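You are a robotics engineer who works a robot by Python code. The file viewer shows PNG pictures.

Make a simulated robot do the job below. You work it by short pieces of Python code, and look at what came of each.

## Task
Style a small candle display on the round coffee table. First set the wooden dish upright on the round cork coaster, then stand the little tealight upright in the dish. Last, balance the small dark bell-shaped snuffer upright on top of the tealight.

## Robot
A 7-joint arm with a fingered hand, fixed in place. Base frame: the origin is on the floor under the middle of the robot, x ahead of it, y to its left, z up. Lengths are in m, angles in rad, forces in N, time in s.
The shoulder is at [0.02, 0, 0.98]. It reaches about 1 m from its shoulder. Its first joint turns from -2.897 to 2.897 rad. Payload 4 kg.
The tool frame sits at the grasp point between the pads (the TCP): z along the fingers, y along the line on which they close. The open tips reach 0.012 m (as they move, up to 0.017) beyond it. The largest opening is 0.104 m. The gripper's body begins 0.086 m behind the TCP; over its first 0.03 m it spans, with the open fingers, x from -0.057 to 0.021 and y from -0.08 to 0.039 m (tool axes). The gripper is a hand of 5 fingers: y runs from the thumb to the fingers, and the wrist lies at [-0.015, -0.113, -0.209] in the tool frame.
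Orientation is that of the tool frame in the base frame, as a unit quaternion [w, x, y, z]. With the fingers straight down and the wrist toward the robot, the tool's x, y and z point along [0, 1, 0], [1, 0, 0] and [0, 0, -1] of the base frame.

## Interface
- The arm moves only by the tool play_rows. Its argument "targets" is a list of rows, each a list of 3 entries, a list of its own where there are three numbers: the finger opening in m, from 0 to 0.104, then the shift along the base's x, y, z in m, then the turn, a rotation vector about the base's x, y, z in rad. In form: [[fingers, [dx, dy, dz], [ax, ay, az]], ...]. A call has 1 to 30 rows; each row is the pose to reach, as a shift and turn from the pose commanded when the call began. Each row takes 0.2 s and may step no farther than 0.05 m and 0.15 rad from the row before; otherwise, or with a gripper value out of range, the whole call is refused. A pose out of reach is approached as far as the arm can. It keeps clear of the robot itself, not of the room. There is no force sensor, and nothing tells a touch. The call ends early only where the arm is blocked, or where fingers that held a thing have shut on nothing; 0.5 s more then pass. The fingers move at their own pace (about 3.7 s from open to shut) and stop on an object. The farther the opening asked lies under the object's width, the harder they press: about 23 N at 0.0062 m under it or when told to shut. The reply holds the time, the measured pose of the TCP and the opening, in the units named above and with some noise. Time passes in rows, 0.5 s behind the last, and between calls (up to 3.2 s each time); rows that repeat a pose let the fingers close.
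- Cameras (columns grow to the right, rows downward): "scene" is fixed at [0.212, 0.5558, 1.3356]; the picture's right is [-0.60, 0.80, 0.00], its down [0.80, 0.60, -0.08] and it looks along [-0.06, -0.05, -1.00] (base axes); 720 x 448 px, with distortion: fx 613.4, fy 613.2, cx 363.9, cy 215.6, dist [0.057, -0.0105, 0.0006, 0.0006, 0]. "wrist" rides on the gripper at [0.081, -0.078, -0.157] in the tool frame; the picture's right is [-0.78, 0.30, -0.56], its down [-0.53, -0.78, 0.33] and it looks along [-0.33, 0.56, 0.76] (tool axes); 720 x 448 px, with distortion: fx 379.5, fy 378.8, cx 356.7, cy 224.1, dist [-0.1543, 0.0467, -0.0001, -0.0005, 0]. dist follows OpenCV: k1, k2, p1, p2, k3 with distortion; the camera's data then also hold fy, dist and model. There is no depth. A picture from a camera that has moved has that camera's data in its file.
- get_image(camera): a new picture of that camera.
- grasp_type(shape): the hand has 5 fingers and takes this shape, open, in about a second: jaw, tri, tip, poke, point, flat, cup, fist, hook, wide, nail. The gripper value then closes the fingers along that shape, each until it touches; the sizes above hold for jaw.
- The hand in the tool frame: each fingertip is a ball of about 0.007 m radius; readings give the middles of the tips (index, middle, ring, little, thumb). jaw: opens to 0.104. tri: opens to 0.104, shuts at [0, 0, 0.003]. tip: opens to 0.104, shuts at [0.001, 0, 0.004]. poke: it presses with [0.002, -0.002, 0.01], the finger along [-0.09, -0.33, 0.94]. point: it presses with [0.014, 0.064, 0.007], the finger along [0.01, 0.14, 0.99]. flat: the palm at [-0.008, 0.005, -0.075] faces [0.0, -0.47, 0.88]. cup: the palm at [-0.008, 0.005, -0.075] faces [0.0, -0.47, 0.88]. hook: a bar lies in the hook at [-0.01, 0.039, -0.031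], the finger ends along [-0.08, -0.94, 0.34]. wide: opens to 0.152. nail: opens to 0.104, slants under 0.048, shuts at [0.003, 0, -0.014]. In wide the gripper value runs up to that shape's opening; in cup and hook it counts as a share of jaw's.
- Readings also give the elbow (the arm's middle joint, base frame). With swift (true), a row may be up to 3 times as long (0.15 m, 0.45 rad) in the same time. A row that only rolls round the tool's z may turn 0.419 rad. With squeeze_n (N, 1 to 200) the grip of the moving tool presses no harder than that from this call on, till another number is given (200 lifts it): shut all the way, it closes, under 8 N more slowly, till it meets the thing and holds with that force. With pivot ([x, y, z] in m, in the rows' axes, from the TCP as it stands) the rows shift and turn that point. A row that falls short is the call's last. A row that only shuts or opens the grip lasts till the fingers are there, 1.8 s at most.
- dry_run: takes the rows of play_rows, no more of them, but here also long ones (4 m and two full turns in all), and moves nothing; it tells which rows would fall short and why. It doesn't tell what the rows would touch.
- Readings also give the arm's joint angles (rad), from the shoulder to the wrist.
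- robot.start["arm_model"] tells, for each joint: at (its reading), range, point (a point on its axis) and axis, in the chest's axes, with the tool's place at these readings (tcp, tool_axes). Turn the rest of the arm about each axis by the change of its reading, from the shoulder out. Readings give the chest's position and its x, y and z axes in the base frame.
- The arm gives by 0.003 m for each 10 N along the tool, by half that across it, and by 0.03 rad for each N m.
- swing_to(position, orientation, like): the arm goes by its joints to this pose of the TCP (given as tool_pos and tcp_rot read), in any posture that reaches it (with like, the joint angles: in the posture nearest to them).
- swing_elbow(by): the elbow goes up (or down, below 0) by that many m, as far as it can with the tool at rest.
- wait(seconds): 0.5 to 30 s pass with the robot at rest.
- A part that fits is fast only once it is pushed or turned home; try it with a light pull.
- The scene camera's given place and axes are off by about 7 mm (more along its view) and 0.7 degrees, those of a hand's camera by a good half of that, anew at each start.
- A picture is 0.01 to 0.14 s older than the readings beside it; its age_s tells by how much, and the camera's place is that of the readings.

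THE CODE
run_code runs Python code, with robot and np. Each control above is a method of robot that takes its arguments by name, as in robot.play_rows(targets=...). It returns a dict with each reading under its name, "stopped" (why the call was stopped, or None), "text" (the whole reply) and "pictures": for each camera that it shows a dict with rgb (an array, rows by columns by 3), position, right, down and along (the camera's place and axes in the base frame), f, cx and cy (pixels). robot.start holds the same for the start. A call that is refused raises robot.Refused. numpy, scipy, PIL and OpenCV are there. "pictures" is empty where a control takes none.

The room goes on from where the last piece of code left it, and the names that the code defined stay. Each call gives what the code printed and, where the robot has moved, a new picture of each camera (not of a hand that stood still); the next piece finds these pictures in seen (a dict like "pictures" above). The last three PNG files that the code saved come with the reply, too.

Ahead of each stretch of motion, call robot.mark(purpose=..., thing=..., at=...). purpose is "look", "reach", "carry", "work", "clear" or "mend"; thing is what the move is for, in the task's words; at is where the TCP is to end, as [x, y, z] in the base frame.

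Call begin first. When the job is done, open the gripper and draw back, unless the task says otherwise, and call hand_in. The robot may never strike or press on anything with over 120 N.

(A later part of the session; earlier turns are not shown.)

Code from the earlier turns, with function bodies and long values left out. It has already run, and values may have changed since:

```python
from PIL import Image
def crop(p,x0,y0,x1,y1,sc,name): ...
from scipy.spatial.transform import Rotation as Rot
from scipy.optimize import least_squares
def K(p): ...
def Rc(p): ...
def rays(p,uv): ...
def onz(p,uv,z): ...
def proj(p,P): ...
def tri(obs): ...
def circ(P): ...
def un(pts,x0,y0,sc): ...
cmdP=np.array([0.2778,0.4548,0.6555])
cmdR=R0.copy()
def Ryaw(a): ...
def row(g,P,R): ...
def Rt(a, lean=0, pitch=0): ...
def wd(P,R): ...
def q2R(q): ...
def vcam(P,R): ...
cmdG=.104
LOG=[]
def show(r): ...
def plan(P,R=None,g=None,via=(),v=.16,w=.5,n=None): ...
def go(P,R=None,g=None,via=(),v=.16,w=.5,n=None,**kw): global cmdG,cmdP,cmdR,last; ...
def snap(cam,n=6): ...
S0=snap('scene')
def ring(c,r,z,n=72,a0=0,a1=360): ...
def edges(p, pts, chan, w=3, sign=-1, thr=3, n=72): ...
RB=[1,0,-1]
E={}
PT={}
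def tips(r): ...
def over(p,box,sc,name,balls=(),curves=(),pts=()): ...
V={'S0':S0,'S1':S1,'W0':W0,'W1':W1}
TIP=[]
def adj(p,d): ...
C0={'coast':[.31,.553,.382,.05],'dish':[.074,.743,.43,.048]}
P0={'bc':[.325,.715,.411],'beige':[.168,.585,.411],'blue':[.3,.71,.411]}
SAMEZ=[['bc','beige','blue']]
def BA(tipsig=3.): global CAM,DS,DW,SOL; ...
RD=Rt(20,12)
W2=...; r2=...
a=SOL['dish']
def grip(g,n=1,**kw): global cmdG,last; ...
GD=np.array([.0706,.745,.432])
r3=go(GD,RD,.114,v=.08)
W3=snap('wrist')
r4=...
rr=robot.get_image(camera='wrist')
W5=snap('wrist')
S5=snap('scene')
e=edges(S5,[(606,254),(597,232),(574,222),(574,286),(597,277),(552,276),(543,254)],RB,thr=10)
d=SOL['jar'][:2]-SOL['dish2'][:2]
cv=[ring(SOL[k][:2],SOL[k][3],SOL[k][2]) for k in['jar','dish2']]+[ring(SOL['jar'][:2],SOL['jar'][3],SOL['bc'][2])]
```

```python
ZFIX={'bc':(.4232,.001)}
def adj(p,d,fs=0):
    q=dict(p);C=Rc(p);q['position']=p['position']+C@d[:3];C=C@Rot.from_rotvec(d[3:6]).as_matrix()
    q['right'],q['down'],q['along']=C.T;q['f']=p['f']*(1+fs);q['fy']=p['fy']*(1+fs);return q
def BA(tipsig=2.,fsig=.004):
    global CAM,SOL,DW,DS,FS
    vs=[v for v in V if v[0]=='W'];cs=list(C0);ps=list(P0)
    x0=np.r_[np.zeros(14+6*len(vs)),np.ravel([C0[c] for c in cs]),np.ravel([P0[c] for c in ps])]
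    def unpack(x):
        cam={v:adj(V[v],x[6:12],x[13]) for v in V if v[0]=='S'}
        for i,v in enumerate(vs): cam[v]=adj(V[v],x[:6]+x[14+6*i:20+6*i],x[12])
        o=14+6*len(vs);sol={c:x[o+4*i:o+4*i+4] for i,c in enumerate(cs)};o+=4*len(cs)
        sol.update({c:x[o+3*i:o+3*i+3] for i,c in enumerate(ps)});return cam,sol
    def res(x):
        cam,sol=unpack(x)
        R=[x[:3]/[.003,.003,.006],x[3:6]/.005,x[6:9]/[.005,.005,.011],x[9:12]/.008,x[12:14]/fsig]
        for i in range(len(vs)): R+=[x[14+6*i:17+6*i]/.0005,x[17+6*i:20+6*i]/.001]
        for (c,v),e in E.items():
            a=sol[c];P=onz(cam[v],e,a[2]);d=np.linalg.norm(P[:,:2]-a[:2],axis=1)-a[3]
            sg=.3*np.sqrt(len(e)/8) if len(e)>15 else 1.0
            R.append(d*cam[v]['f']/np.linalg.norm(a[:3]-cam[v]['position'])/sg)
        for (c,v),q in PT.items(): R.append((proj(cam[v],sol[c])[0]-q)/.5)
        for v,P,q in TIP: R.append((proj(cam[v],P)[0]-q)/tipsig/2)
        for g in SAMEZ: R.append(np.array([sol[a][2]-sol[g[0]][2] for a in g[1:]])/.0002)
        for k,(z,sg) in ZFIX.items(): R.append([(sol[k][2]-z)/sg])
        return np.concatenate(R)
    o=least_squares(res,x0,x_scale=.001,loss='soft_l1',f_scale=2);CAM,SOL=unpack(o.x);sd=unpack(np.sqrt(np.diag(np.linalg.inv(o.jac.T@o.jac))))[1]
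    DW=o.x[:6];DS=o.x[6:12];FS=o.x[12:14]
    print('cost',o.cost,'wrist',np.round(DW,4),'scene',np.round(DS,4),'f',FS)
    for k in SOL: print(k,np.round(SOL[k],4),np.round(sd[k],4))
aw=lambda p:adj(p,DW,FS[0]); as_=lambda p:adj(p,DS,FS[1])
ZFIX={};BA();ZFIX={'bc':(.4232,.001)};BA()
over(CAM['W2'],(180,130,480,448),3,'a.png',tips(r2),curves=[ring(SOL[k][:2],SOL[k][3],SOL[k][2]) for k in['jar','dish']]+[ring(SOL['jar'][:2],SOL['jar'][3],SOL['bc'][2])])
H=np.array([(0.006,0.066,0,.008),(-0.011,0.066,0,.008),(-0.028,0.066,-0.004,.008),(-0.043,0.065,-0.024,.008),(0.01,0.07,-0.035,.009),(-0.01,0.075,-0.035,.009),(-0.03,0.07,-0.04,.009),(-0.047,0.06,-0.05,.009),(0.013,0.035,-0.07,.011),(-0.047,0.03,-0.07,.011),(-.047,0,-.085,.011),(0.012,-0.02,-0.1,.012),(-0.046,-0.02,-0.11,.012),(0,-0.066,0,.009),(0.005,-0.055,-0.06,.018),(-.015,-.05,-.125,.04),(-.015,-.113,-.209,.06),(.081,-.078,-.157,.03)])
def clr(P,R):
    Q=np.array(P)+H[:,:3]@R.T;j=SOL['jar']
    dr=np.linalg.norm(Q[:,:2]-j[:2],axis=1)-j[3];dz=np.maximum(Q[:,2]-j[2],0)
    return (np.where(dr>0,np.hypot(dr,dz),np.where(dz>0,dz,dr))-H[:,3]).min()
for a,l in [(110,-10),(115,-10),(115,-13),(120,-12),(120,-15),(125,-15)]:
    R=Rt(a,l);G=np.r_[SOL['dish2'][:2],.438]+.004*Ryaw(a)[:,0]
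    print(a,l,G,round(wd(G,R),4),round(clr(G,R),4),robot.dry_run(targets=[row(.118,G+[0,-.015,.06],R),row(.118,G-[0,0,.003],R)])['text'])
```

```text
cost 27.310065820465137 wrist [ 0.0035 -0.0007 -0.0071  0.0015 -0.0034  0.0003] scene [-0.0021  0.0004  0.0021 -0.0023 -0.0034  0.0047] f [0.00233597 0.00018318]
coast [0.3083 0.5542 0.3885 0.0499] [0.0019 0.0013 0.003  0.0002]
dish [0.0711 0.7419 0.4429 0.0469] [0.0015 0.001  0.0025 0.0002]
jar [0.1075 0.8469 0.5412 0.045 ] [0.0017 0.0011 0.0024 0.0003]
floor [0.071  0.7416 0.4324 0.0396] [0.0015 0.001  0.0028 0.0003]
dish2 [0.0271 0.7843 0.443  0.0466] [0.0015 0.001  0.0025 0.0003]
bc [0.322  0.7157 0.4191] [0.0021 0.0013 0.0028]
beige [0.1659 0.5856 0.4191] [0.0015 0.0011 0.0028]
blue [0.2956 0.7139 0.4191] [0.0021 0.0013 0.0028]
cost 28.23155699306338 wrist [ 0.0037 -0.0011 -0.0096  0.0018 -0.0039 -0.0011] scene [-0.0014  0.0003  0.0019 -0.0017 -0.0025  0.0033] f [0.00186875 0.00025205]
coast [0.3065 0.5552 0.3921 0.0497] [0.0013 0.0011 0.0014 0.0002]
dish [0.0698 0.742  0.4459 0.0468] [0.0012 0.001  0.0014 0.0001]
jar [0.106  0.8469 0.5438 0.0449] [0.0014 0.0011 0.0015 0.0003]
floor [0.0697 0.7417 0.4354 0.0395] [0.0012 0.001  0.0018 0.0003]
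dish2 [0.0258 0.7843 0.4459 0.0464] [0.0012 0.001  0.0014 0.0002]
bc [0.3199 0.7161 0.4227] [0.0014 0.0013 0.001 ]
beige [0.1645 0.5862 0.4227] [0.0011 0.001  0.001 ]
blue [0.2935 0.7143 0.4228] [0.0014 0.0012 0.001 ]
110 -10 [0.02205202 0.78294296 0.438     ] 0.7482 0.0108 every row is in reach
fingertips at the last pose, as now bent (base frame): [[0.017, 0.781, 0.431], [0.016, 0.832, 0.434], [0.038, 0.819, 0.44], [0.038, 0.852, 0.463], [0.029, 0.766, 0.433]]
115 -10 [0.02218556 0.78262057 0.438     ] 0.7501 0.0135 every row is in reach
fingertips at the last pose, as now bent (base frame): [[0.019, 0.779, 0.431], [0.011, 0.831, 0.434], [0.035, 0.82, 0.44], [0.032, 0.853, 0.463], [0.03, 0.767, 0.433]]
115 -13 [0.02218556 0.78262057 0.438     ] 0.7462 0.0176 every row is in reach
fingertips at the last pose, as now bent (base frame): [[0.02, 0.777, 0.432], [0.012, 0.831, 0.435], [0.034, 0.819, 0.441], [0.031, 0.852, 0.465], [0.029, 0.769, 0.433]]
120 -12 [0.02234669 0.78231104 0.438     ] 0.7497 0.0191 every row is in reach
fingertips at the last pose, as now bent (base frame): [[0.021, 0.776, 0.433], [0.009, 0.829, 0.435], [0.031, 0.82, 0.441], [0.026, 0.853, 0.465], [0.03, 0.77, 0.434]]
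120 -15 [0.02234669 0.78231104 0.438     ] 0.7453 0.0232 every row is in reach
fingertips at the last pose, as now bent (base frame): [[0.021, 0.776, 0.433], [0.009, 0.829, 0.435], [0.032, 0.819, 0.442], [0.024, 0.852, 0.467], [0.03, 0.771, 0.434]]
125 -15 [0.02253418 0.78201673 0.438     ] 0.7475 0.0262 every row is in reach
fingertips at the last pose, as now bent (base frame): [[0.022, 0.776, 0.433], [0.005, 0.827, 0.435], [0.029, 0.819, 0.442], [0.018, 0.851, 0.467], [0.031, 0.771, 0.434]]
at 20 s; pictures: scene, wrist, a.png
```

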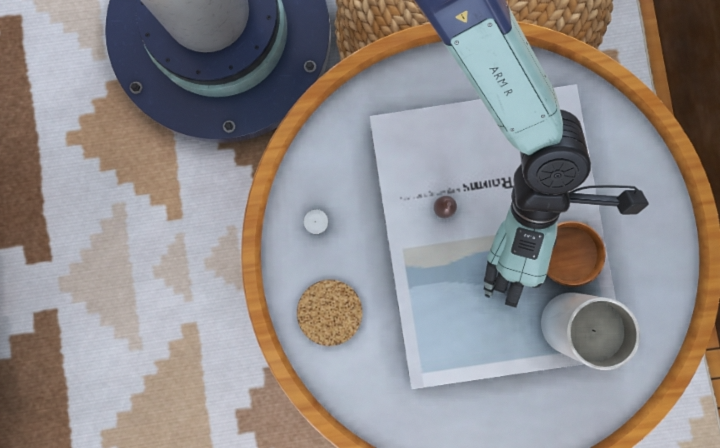

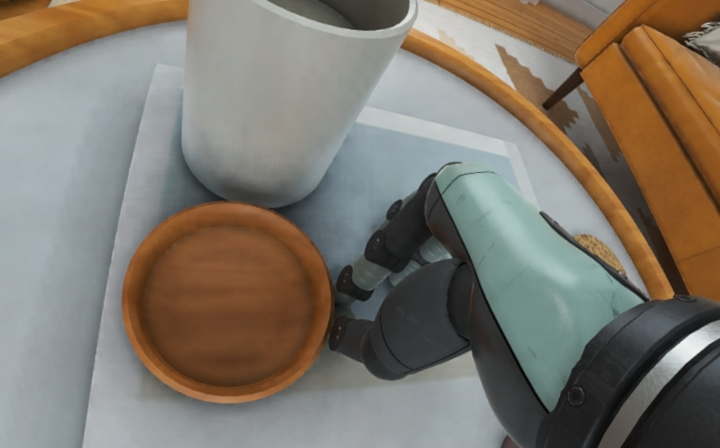

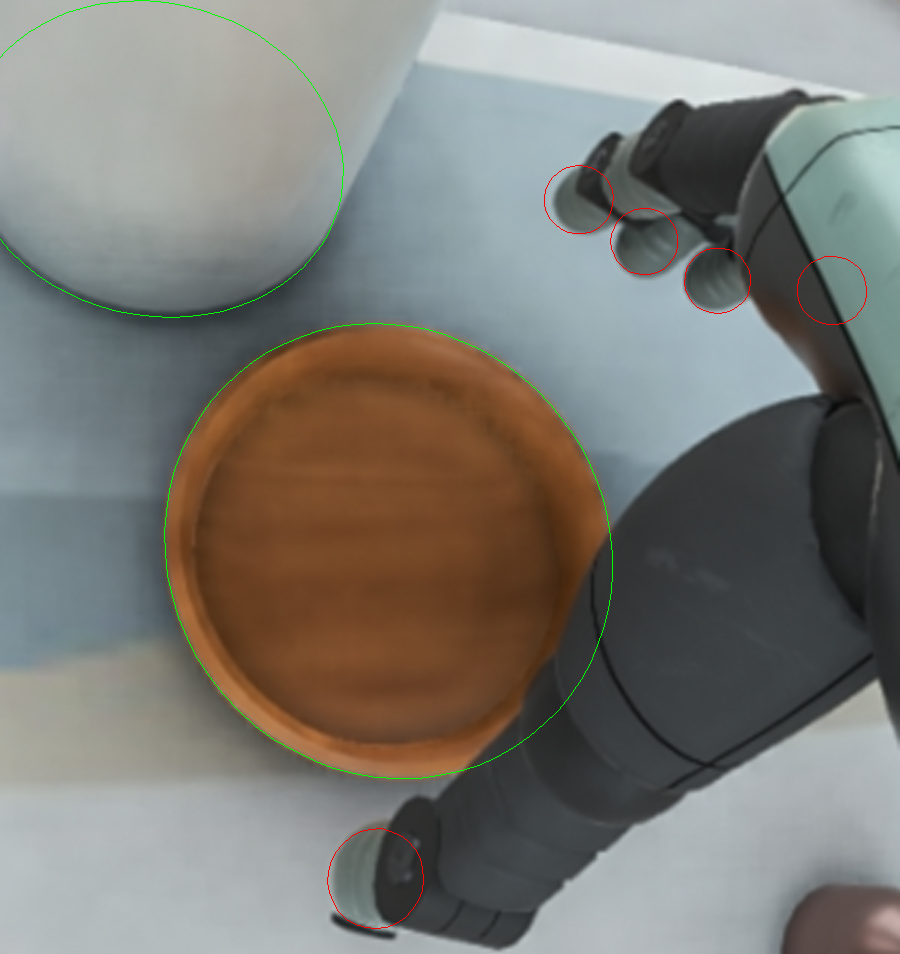

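```python
RD=Rt(117,-11);GD=np.r_[SOL['dish2'][:2],.4368]+.004*Ryaw(117)[:,0]
PRE=GD+[-.006,-.01,.04]
via=[[.074,.712,.50],[-.005,.715,.53]]
rows,_,_=plan(PRE,RD,.118,via,w=.7)
cl=[clr(cmdP+np.array(q[1]),Rot.from_rotvec(q[2]).as_matrix()@cmdR) for q in rows]
print(len(rows),np.round(cl,3))
t=robot.dry_run(targets=rows)['text'];print(t)
if min(cl)>.014 and t.startswith('every'):
    robot.mark(purpose='mend',thing='wooden dish',at=GD.tolist())
    r6=go(PRE,RD,.118,via,w=.7)
    W6=snap('wrist',3);S6=snap('scene',3)
    cv=[ring(SOL[k][:2],SOL[k][3],SOL[k][2]) for k in['jar','dish2']]+[ring(SOL['jar'][:2],SOL['jar'][3],SOL['bc'][2])]
    over(aw(W6),(180,130,480,448),3,'a.png',tips(r6),curves=cv)
```

```text
19 [0.025 0.023 0.022 0.019 0.016 0.012 0.01  0.011 0.012 0.014 0.017 0.014
 0.014 0.018 0.021 0.025 0.028 0.027 0.027]
every row is in reach
fingertips at the last pose, as now bent (base frame): [[0.012, 0.769, 0.474], [0.006, 0.819, 0.475], [0.029, 0.808, 0.482], [0.024, 0.843, 0.506], [0.021, 0.762, 0.477]]
at 22 s; pictures: scene, wrist
```

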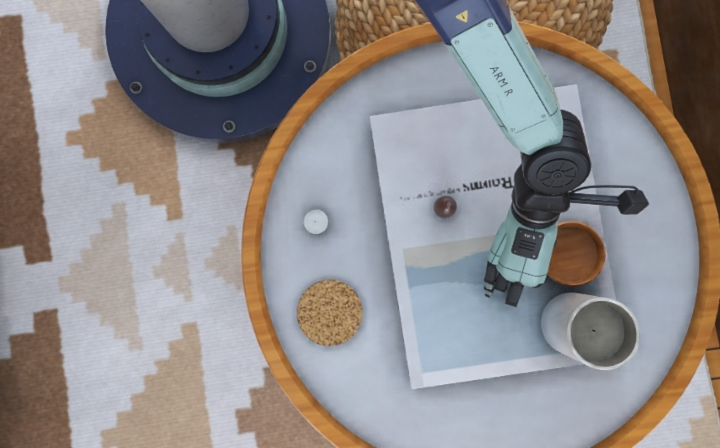

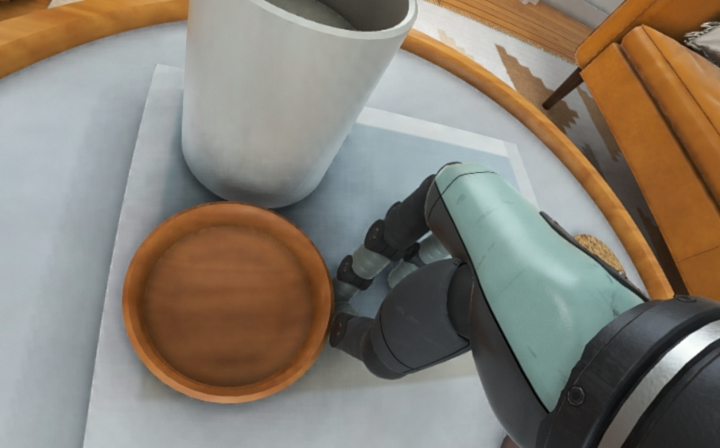

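```python
via=[[.068,.692,.50],[-.015,.705,.525]]
rows,_,_=plan(PRE,RD,.118,via,w=.7)
cl=[clr(cmdP+np.array(q[1]),Rot.from_rotvec(q[2]).as_matrix()@cmdR) for q in rows]
print(len(rows),np.round(cl,3))
t=robot.dry_run(targets=rows)['text'];print(t)
if min(cl)>.014 and t.startswith('every'):
    robot.mark(purpose='mend',thing='wooden dish',at=GD.tolist())
    r6=go(PRE,RD,.118,via,w=.7)
    W6=snap('wrist',3);S6=snap('scene',3)
    cv=[ring(SOL[k][:2],SOL[k][3],SOL[k][2]) for k in['jar','dish2']]+[ring(SOL['jar'][:2],SOL['jar'][3],SOL['bc'][2])]
    over(aw(W6),(180,130,480,448),3,'a.png',tips(r6),curves=cv)
```

```text
19 [0.025 0.024 0.024 0.023 0.021 0.02  0.02  0.023 0.024 0.027 0.028 0.023
 0.021 0.022 0.024 0.026 0.028 0.027 0.027]
every row is in reach
fingertips at the last pose, as now bent (base frame): [[0.014, 0.767, 0.475], [0.005, 0.819, 0.476], [0.03, 0.804, 0.482], [0.024, 0.843, 0.506], [0.023, 0.76, 0.476]]
{'stopped': None, 'time': 28.9, 'tool_pos': [0.0166, 0.7744, 0.4774], 'tcp_rot': [0.094, -0.232, 0.968, 0.022], 'opening': 0.114, 'fingertips': [[0.0061, 0.0619, 0.0011], [-0.011, 0.0662, -0.0001], [-0.0272, 0.0675, -0.0047], [-0.0432, 0.0635, -0.0245], [-0.0005, -0.0653, -0.0019]], 'joint angles': [-1.271, 1.803, 0.883, 0.621, -1.203, 0.325, -0.195]}
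err [0.0004 0.0019 0.0006] [-0.0003 -0.0017 -0.0009]
at 29 s; pictures: scene, wrist, a.png
```

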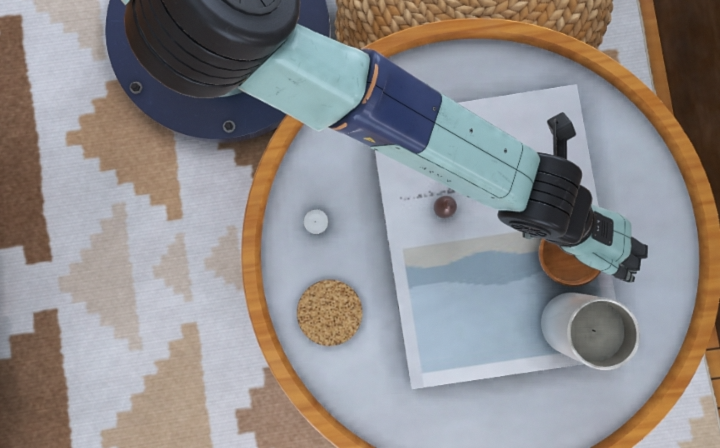

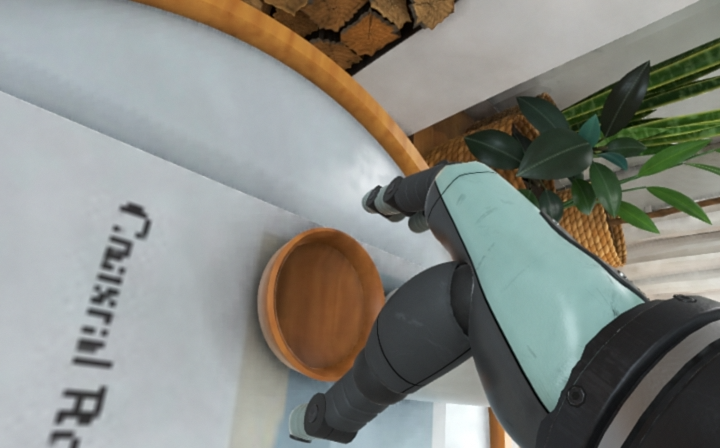

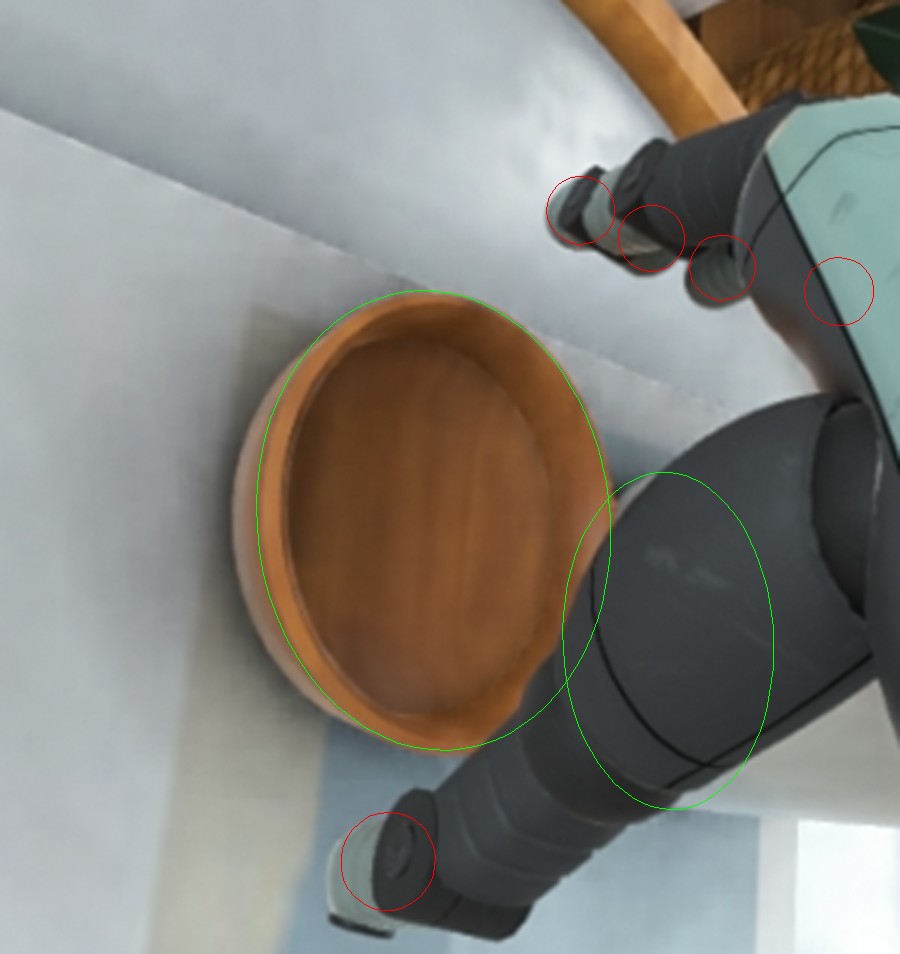

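```python
V['W6']=W6;V['S6']=S6
PT['beige2','W6']=un([(252,303)],180,130,3)[0];PT['beige2','W2']=un([(40,912)],120,90,3)[0];PT['beige2','S0']=un([(890,256)],410,170,5)[0]
P0['beige2']=[-.03,.78,.423];SAMEZ[0].append('beige2')
E['dish3','W6']=un([(263,510),(285,390),(340,322),(430,292),(520,325),(580,405),(611,490),(283,635),(350,718),(440,755),(475,753)],180,130,3)
a=SOL['dish2'];e=edges(S6,proj(as_(S6),ring(a[:2],a[3],a[2])),RB,thr=10)
E['dish3','S6']=e[(e[:,1]>245+np.maximum(0,(e[:,0]-560))*.8)]
C0['dish3']=list(a);SAMEZ[1].append('dish3')
BA()
GD=np.r_[SOL['dish3'][:2],.4368]+.004*Ryaw(117)[:,0]-[0,.001,0];print(GD)
robot.mark(purpose='reach',thing='wooden dish',at=GD.tolist())
r7=go(GD,RD,.118,via=[GD+[0,0,.025]],v=.06)
W7=snap('wrist',2);S7=snap('scene',2)
cv=[ring(SOL[k][:2],SOL[k][3],SOL[k][2]) for k in['dish3']]
over(aw(W7),(180,130,480,448),3,'a.png',tips(r7),curves=cv);print(tips(r7))
```

```text
cost 33.00497421389027 wrist [ 0.0035 -0.0016 -0.0099  0.0022 -0.0041 -0.0007] scene [ 0.     -0.      0.0012 -0.0024 -0.0036  0.0033] f [0.00197749 0.00032779]
coast [0.3066 0.5558 0.3922 0.0497] [0.0009 0.0008 0.0014 0.0002]
dish [0.0698 0.7426 0.4462 0.0468] [0.0005 0.0005 0.0011 0.0001]
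jar [0.106  0.8475 0.5443 0.0449] [0.0009 0.0008 0.0012 0.0003]
floor [0.0697 0.7423 0.4357 0.0395] [0.0006 0.0006 0.0016 0.0003]
dish2 [0.0259 0.7849 0.4463 0.0465] [0.0006 0.0006 0.0011 0.0002]
dish3 [0.026  0.784  0.4463 0.0467] [0.0006 0.0006 0.0011 0.0002]
bc [0.3201 0.7168 0.4229] [0.0009 0.0009 0.0009]
beige [0.1646 0.5869 0.4229] [0.0007 0.0006 0.0009]
blue [0.2937 0.715  0.4229] [0.001  0.0009 0.0009]
beige2 [-0.0308  0.7811  0.4229] [0.0006 0.0007 0.0009]
[0.0224666  0.78121628 0.4368    ]
{'stopped': None, 'time': 30.6, 'tool_pos': [0.0203, 0.7828, 0.4376], 'tcp_rot': [0.093, -0.232, 0.968, 0.022], 'opening': 0.114, 'fingertips': [[0.0061, 0.0619, 0.0011], [-0.011, 0.0662, -0.0001], [-0.0272, 0.0675, -0.0047], [-0.0432, 0.0635, -0.0245], [-0.0005, -0.0653, -0.0019]], 'joint angles': [-1.358, 1.958, 1.077, 0.34, -1.082, 0.38, -0.52]}
err [-0.0022  0.0016  0.0008] [-0.0008  0.0002 -0.0008]
[[-1.29073240e-02  8.35355944e-01  4.35324845e-01]
 [-9.67393380e-05  8.46696663e-01  4.39753956e-01]
 [ 1.27085898e-02  8.54671138e-01  4.47351409e-01]
 [ 2.51595303e-02  8.56528942e-01  4.69836129e-01]
 [ 5.00122192e-02  7.24652377e-01  4.39596992e-01]]
at 31 s; pictures: scene, wrist, a.png
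```

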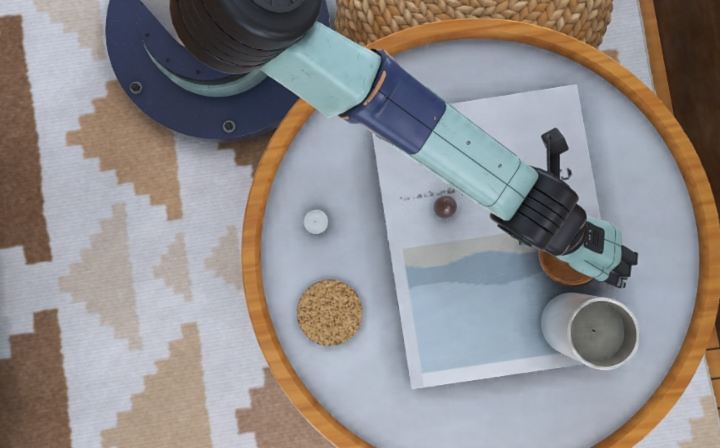

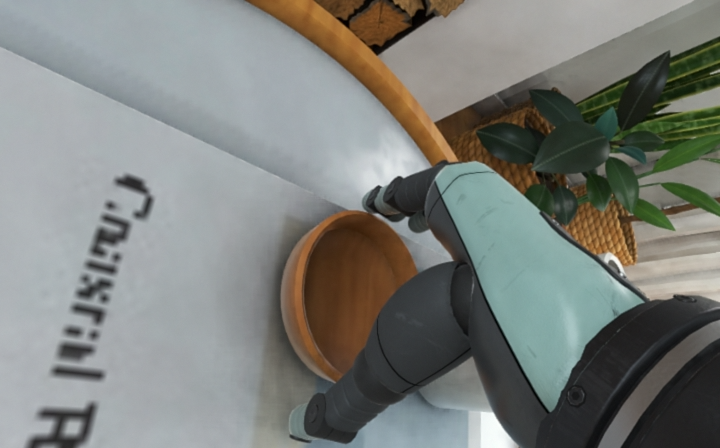

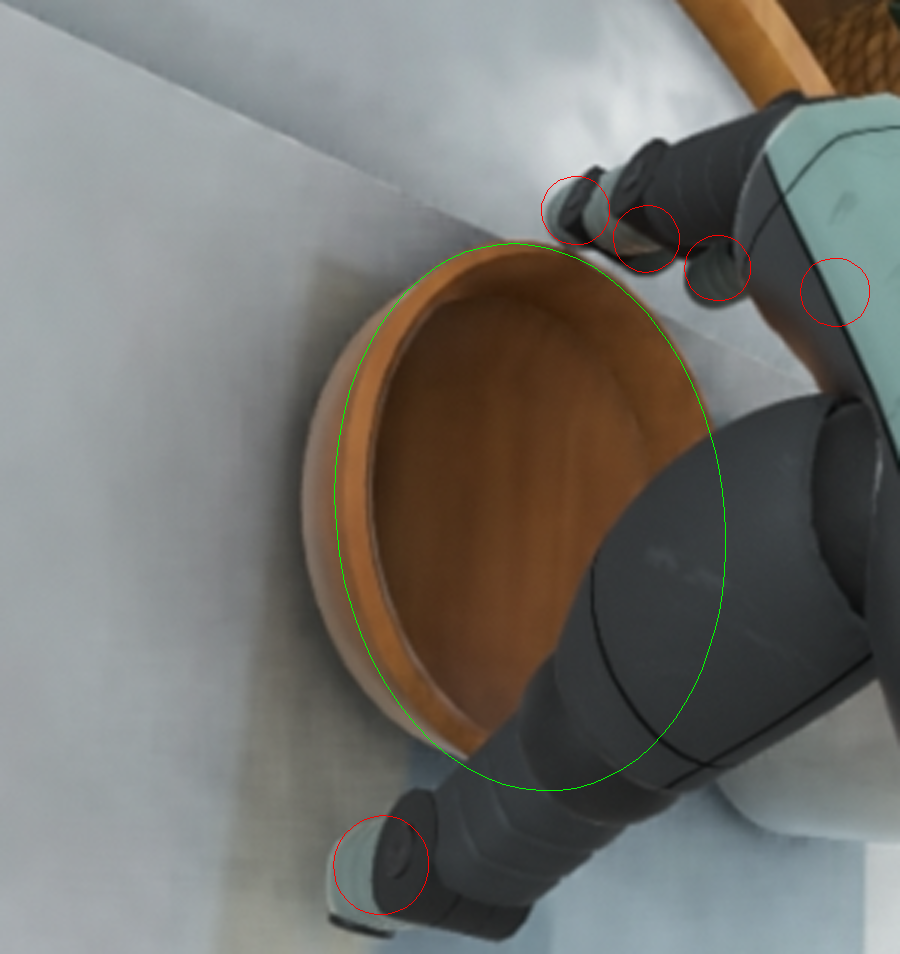

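```python
GD=GD+[.002,0,-.001]
r8=go(GD,RD,.078,n=9,squeeze_n=12)
W8=snap('wrist',2);S8=snap('scene',2)
over(aw(W8),(180,130,480,448),3,'a.png',tips(r8),curves=cv);np.set_printoptions(suppress=True,precision=4);print(tips(r8))
```

```text
{'stopped': None, 'time': 33.5, 'tool_pos': [0.0225, 0.7814, 0.4389], 'tcp_rot': [0.094, -0.231, 0.968, 0.021], 'opening': 0.0887, 'fingertips': [[0.0058, 0.0461, 0.0049], [-0.0112, 0.0477, 0.0043], [-0.0282, 0.0455, 0.0], [-0.042, 0.042, -0.0124], [-0.0002, -0.0555, 0.003]], 'joint angles': [-1.354, 1.955, 1.072, 0.344, -1.084, 0.384, -0.515]}
err [-0.002   0.0002  0.0031] [-0.002  -0.0021 -0.003 ]
[[-0.0025  0.8204  0.4329]
 [ 0.0115  0.8293  0.4367]
 [ 0.0267  0.8345  0.4442]
 [ 0.0382  0.8365  0.459 ]
 [ 0.0482  0.7322  0.4361]]
at 34 s; pictures: scene, wrist, a.png
```

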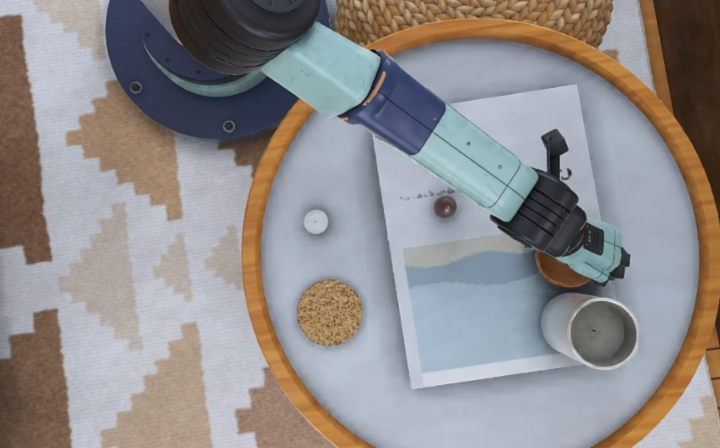

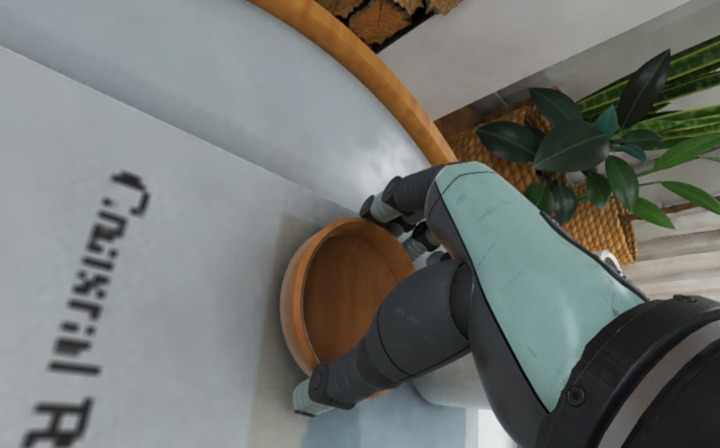

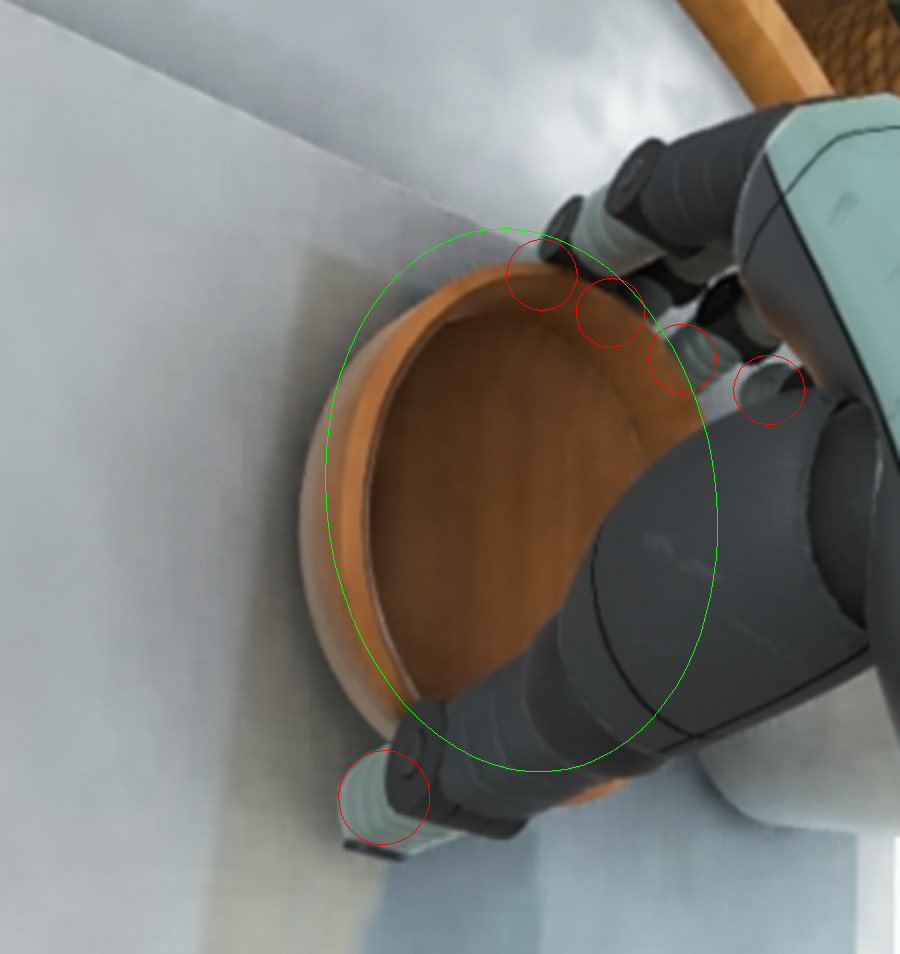

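```python
robot.mark(purpose='carry',thing='wooden dish',at=[.300,.561,.408])
r9=go(GD+[.004,-.02,.042],RD,via=[GD+[-.002,-.003,.025]],v=.06)
W9=snap('wrist',2);S9=snap('scene',2)
crop(W8,260,190,460,430,4,'a.png');crop(W9,260,190,460,430,4,'b.png');crop(S9,490,200,640,330,7,'c.png')
```

```text
{'stopped': None, 'time': 35.3, 'tool_pos': [0.029, 0.7606, 0.4784], 'tcp_rot': [0.094, -0.233, 0.968, 0.022], 'opening': 0.0896, 'fingertips': [[0.0058, 0.0461, 0.0049], [-0.0112, 0.0477, 0.0043], [-0.0274, 0.0451, 0.0], [-0.042, 0.042, -0.0124], [-0.0002, -0.0556, 0.0029]], 'joint angles': [-1.225, 1.768, 0.838, 0.709, -1.246, 0.29, -0.122]}
err [ 0.0005 -0.0006  0.0006] [-0.0005 -0.0017  0.0011]
at 35 s; pictures: scene, wrist, a.png, b.png, c.png
```

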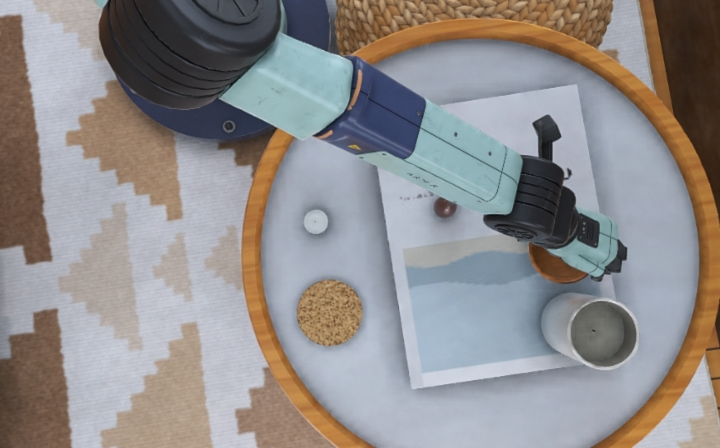

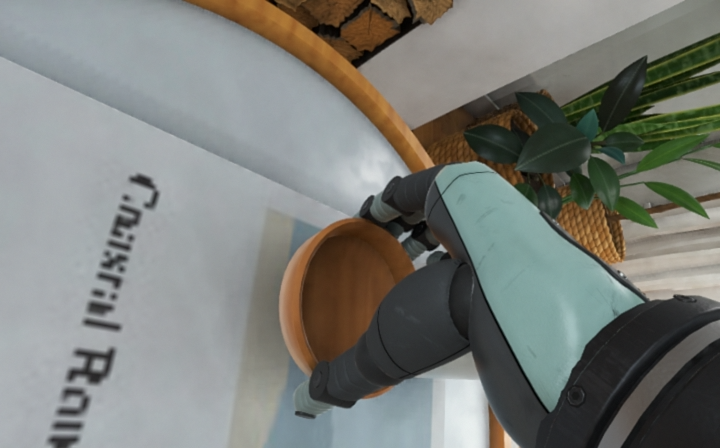

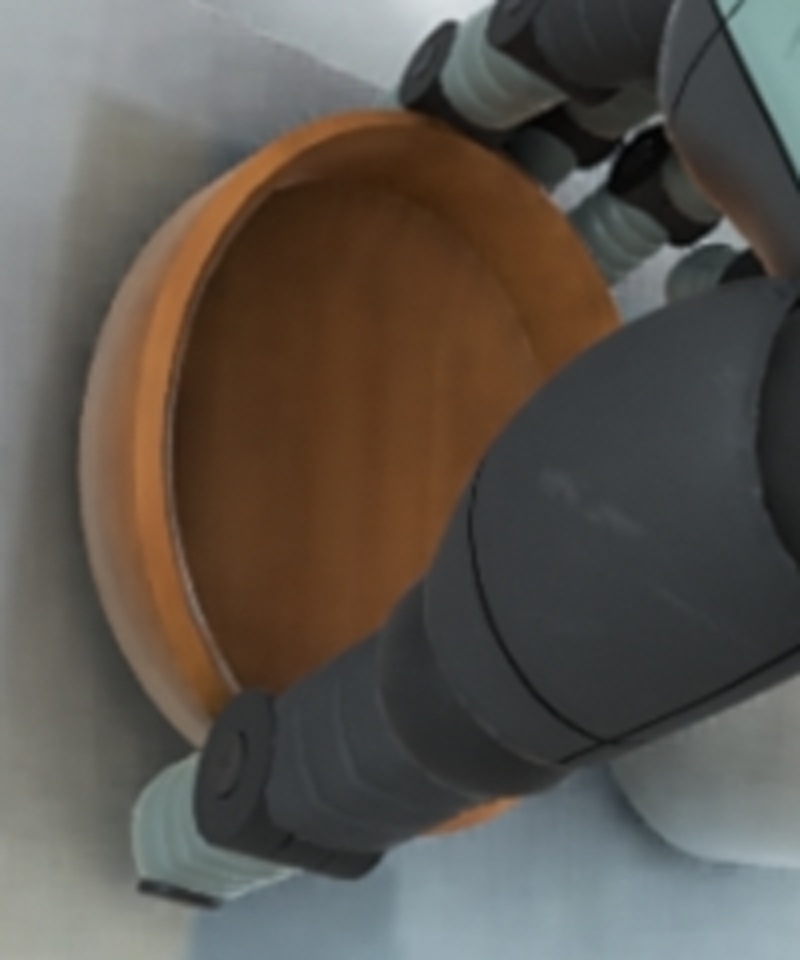

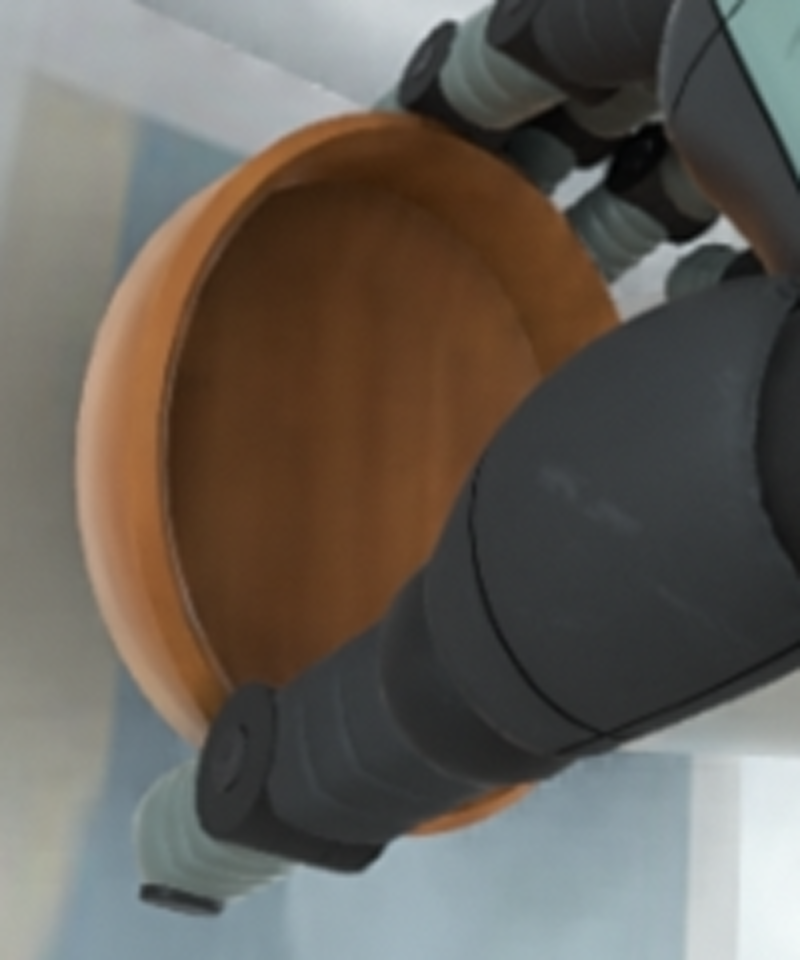

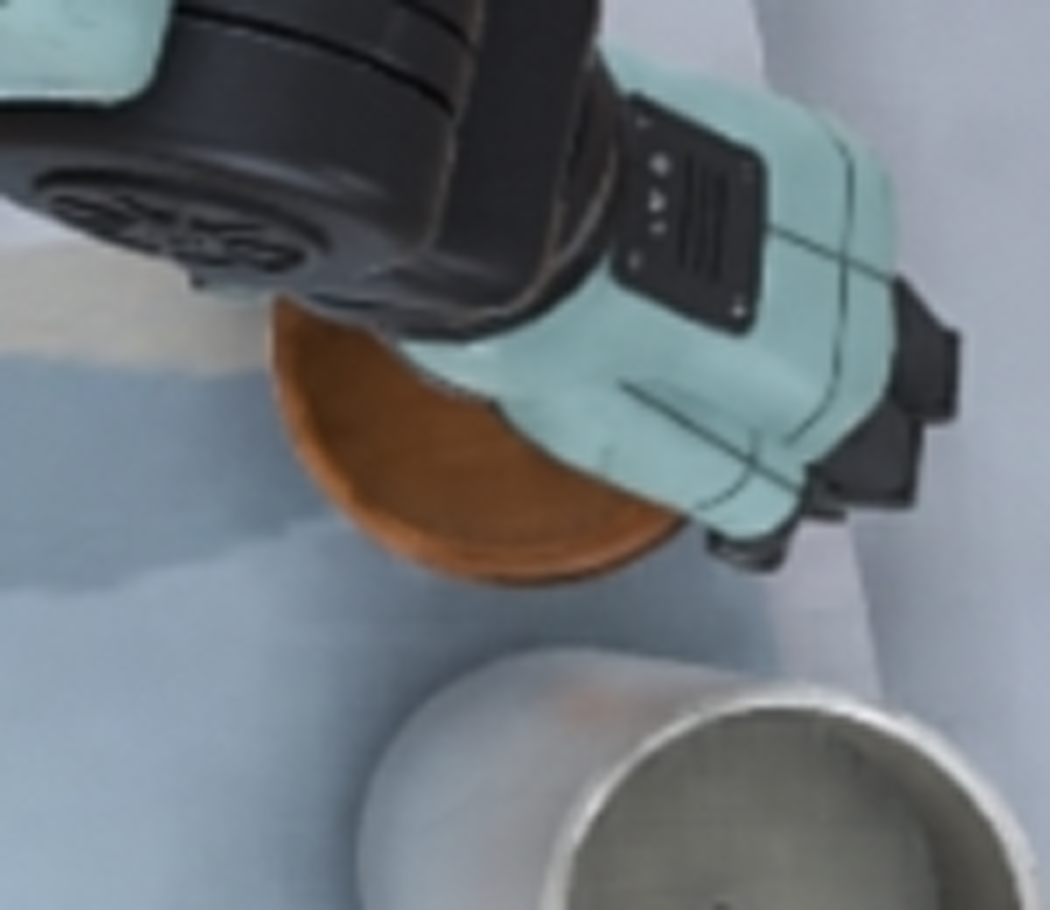

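```python
rimW=un([(130,450),(155,300),(225,180),(300,130),(370,113),(470,140),(560,215),(615,310),(150,620),(420,834),(480,820),(525,790)],260,190,4)
rimS=un([(272,330),(295,440),(370,535),(450,575),(540,586),(620,565),(680,528)],490,200,7)
T9=np.array(r9['tool_pos']);R9=q2R(r9['tcp_rot'])
for dz in [.004,.0074,.01]:
    for cam,e in[(aw(W9),rimW),(as_(S9),rimS)]:
        c,r_,sd=circ(onz(cam,e,T9[2]+dz));print(dz,c-T9[:2],Ryaw(117)[:2,:2].T@(c-T9[:2]),r_,sd)
c=circ(onz(aw(W9),rimW,T9[2]+.0074))[0];offD=Ryaw(117)[:2,:2].T@(c-T9[:2])
for a in [117,105,90,75]:
    P=np.r_[SOL['coast'][:2]-Ryaw(a)[:2,:2]@offD,.435];cam=aw(vcam(P,Rt(a,-11)))
    print(a,P,proj(cam,[[.077,.598,.44],[.207,.458,.40]]))
```

```text
0.004 [0.0096 0.0059] [-0.0112  0.0009] 0.04821371916323925 0.0006378110368031833
0.004 [0.007  0.0018] [-0.0071 -0.0015] 0.04721457490414849 9.280426989975921e-05
0.0074 [0.0079 0.0028] [-0.0083 -0.001 ] 0.04707909420813164 0.0006228012775157035
0.0074 [0.0077 0.001 ] [-0.0073 -0.0026] 0.04702616124805535 9.24339268048841e-05
0.01 [0.0065 0.0005] [-0.0061 -0.0025] 0.046211439830704824 0.0006113232262958534
0.01 [0.0082 0.0004] [-0.0075 -0.0034] 0.04688208021692577 9.215072326175938e-05
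117 [0.2988 0.553  0.435 ] [[225.2213 -88.4017]
 [ 56.4738 239.4683]]
105 [0.2983 0.5547 0.435 ] [[ 136.5891 -113.9636]
 [  38.8384  311.8042]]
90 [0.2983 0.5568 0.435 ] [[ -42.5139 -150.1443]
 [  44.0763  409.3199]]
75 [0.2989 0.559  0.435 ] [[-592.6098 -267.2713]
 [  80.9204  496.6425]]
at 35 s; pictures: none, as the robot has not moved
```

```python
offD=np.array([-.0075,-.002]);A=100;RP=Rt(A,-11)
PD=np.r_[SOL['coast'][:2]-Ryaw(A)[:2,:2]@offD,.4389-(SOL['bc'][2]-SOL['coast'][2])];print(PD)
via=[[.07,.68,.545],[.28,.575,.53]]
rows,_,_=plan(PD+[0,0,.03],RP,None,via,v=.17)
cl=[clr(cmdP+np.array(q[1]),Rot.from_rotvec(q[2]).as_matrix()@cmdR) for q in rows]
print(np.round(cl,3));print(np.array([cmdP+np.array(q[1]) for q in rows]))
t=robot.dry_run(targets=rows)['text'];print(t)
if min(cl)>.015 and t.startswith('every'):
    robot.mark(purpose='carry',thing='wooden dish',at=PD.tolist())
    r10=go(PD+[0,0,.03],RP,None,via,v=.17)
    W10=snap('wrist',3);S10=snap('scene',3)
    T=np.array(r10['tool_pos']);cv=[ring(SOL['coast'][:2],SOL['coast'][3],SOL['coast'][2]),ring(T[:2]+Ryaw(A)[:2,:2]@offD,.0468,T[2]+.008)]
    over(aw(W10),(180,170,460,448),4,'a.png',curves=cv);over(as_(S10),(270,250,400,370),8,'b.png',curves=cv)
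```

```text
[0.2989 0.5565 0.4082]
[0.019 0.017 0.013 0.011 0.017 0.032 0.054 0.074 0.098 0.125 0.152 0.175
 0.195 0.21  0.219 0.224 0.225]
[[0.0299 0.7585 0.48  ]
 [0.0346 0.7508 0.4859]
 [0.0433 0.739  0.4938]
 [0.0568 0.724  0.5022]
 [0.0748 0.7068 0.5097]
 [0.0968 0.6885 0.5154]
 [0.1218 0.6695 0.5187]
 [0.1489 0.6507 0.5193]
 [0.1767 0.6324 0.5171]
 [0.2043 0.6151 0.512 ]
 [0.2304 0.5993 0.5039]
 [0.2536 0.5854 0.4931]
 [0.2728 0.5739 0.4798]
 [0.2866 0.5653 0.4652]
 [0.2946 0.5599 0.4516]
 [0.298  0.5572 0.4418]
 [0.2989 0.5565 0.4382]]
every row is in reach
fingertips at the last pose, as now bent (base frame): [[0.286, 0.601, 0.432], [0.302, 0.606, 0.437], [0.317, 0.606, 0.444], [0.33, 0.605, 0.458], [0.309, 0.502, 0.436]]
at 35 s; pictures: scene, wrist
```

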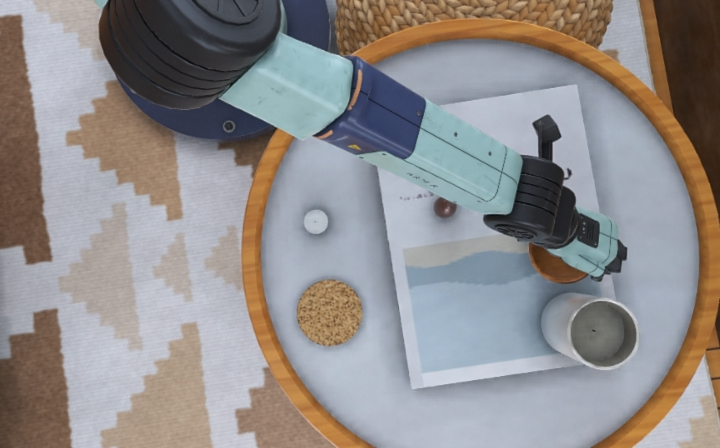

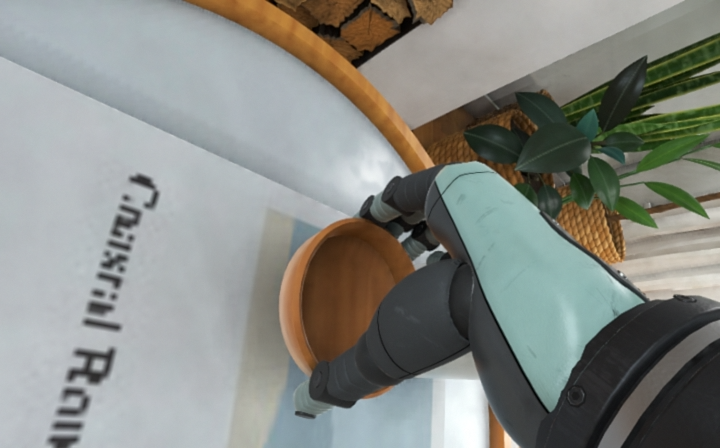

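```python
print('knob',tri([(CAM['W1'],un([(605,490)],225,370,12)[0]),(CAM['S0'],un([(190,178)],410,170,5)[0]),(CAM['W2'],(502,453))]))
via=[[.045,.665,.555],[.28,.575,.535]]
rows,_,_=plan(PD+[0,0,.03],RP,None,via,v=.17)
cl=[clr(cmdP+np.array(q[1]),Rot.from_rotvec(q[2]).as_matrix()@cmdR) for q in rows]
print(np.round(cl,3))
if min(cl)>.015:
    robot.mark(purpose='carry',thing='wooden dish',at=PD.tolist())
    r10=go(PD+[0,0,.03],RP,None,via,v=.17)
    W10=snap('wrist',3);S10=snap('scene',3)
    T=np.array(r10['tool_pos']);cv=[ring(SOL['coast'][:2],SOL['coast'][3],SOL['coast'][2]),ring(T[:2]+Ryaw(A)[:2,:2]@offD,.0468,T[2]+.008)]
    over(aw(W10),(180,170,460,448),4,'a.png',curves=cv);over(as_(S10),(270,250,400,370),8,'b.png',curves=cv)
```

```text
knob (array([0.0774, 0.6001, 0.4634]), [array([ 0.1, -0.5]), array([ 0. , -0.9]), array([-0.4, -1.6])])
[0.02  0.02  0.02  0.02  0.024 0.035 0.052 0.073 0.092 0.114 0.138 0.162
 0.182 0.2   0.212 0.22  0.224 0.225]
{'stopped': None, 'time': 39.5, 'tool_pos': [0.2973, 0.5564, 0.4389], 'tcp_rot': [0.098, -0.088, 0.991, 0.009], 'opening': 0.0894, 'fingertips': [[0.0062, 0.0443, 0.0045], [-0.0105, 0.0467, 0.0032], [-0.027, 0.0438, 0.0001], [-0.042, 0.042, -0.0124], [0.0004, -0.0561, 0.0031]], 'joint angles': [-1.15, 1.529, -0.194, 1.253, -0.892, -0.482, 0.356]}
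err [-0.0016 -0.0001  0.0007] [ 0.0015 -0.005   0.0027]
at 39 s; pictures: scene, wrist, a.png, b.png
```

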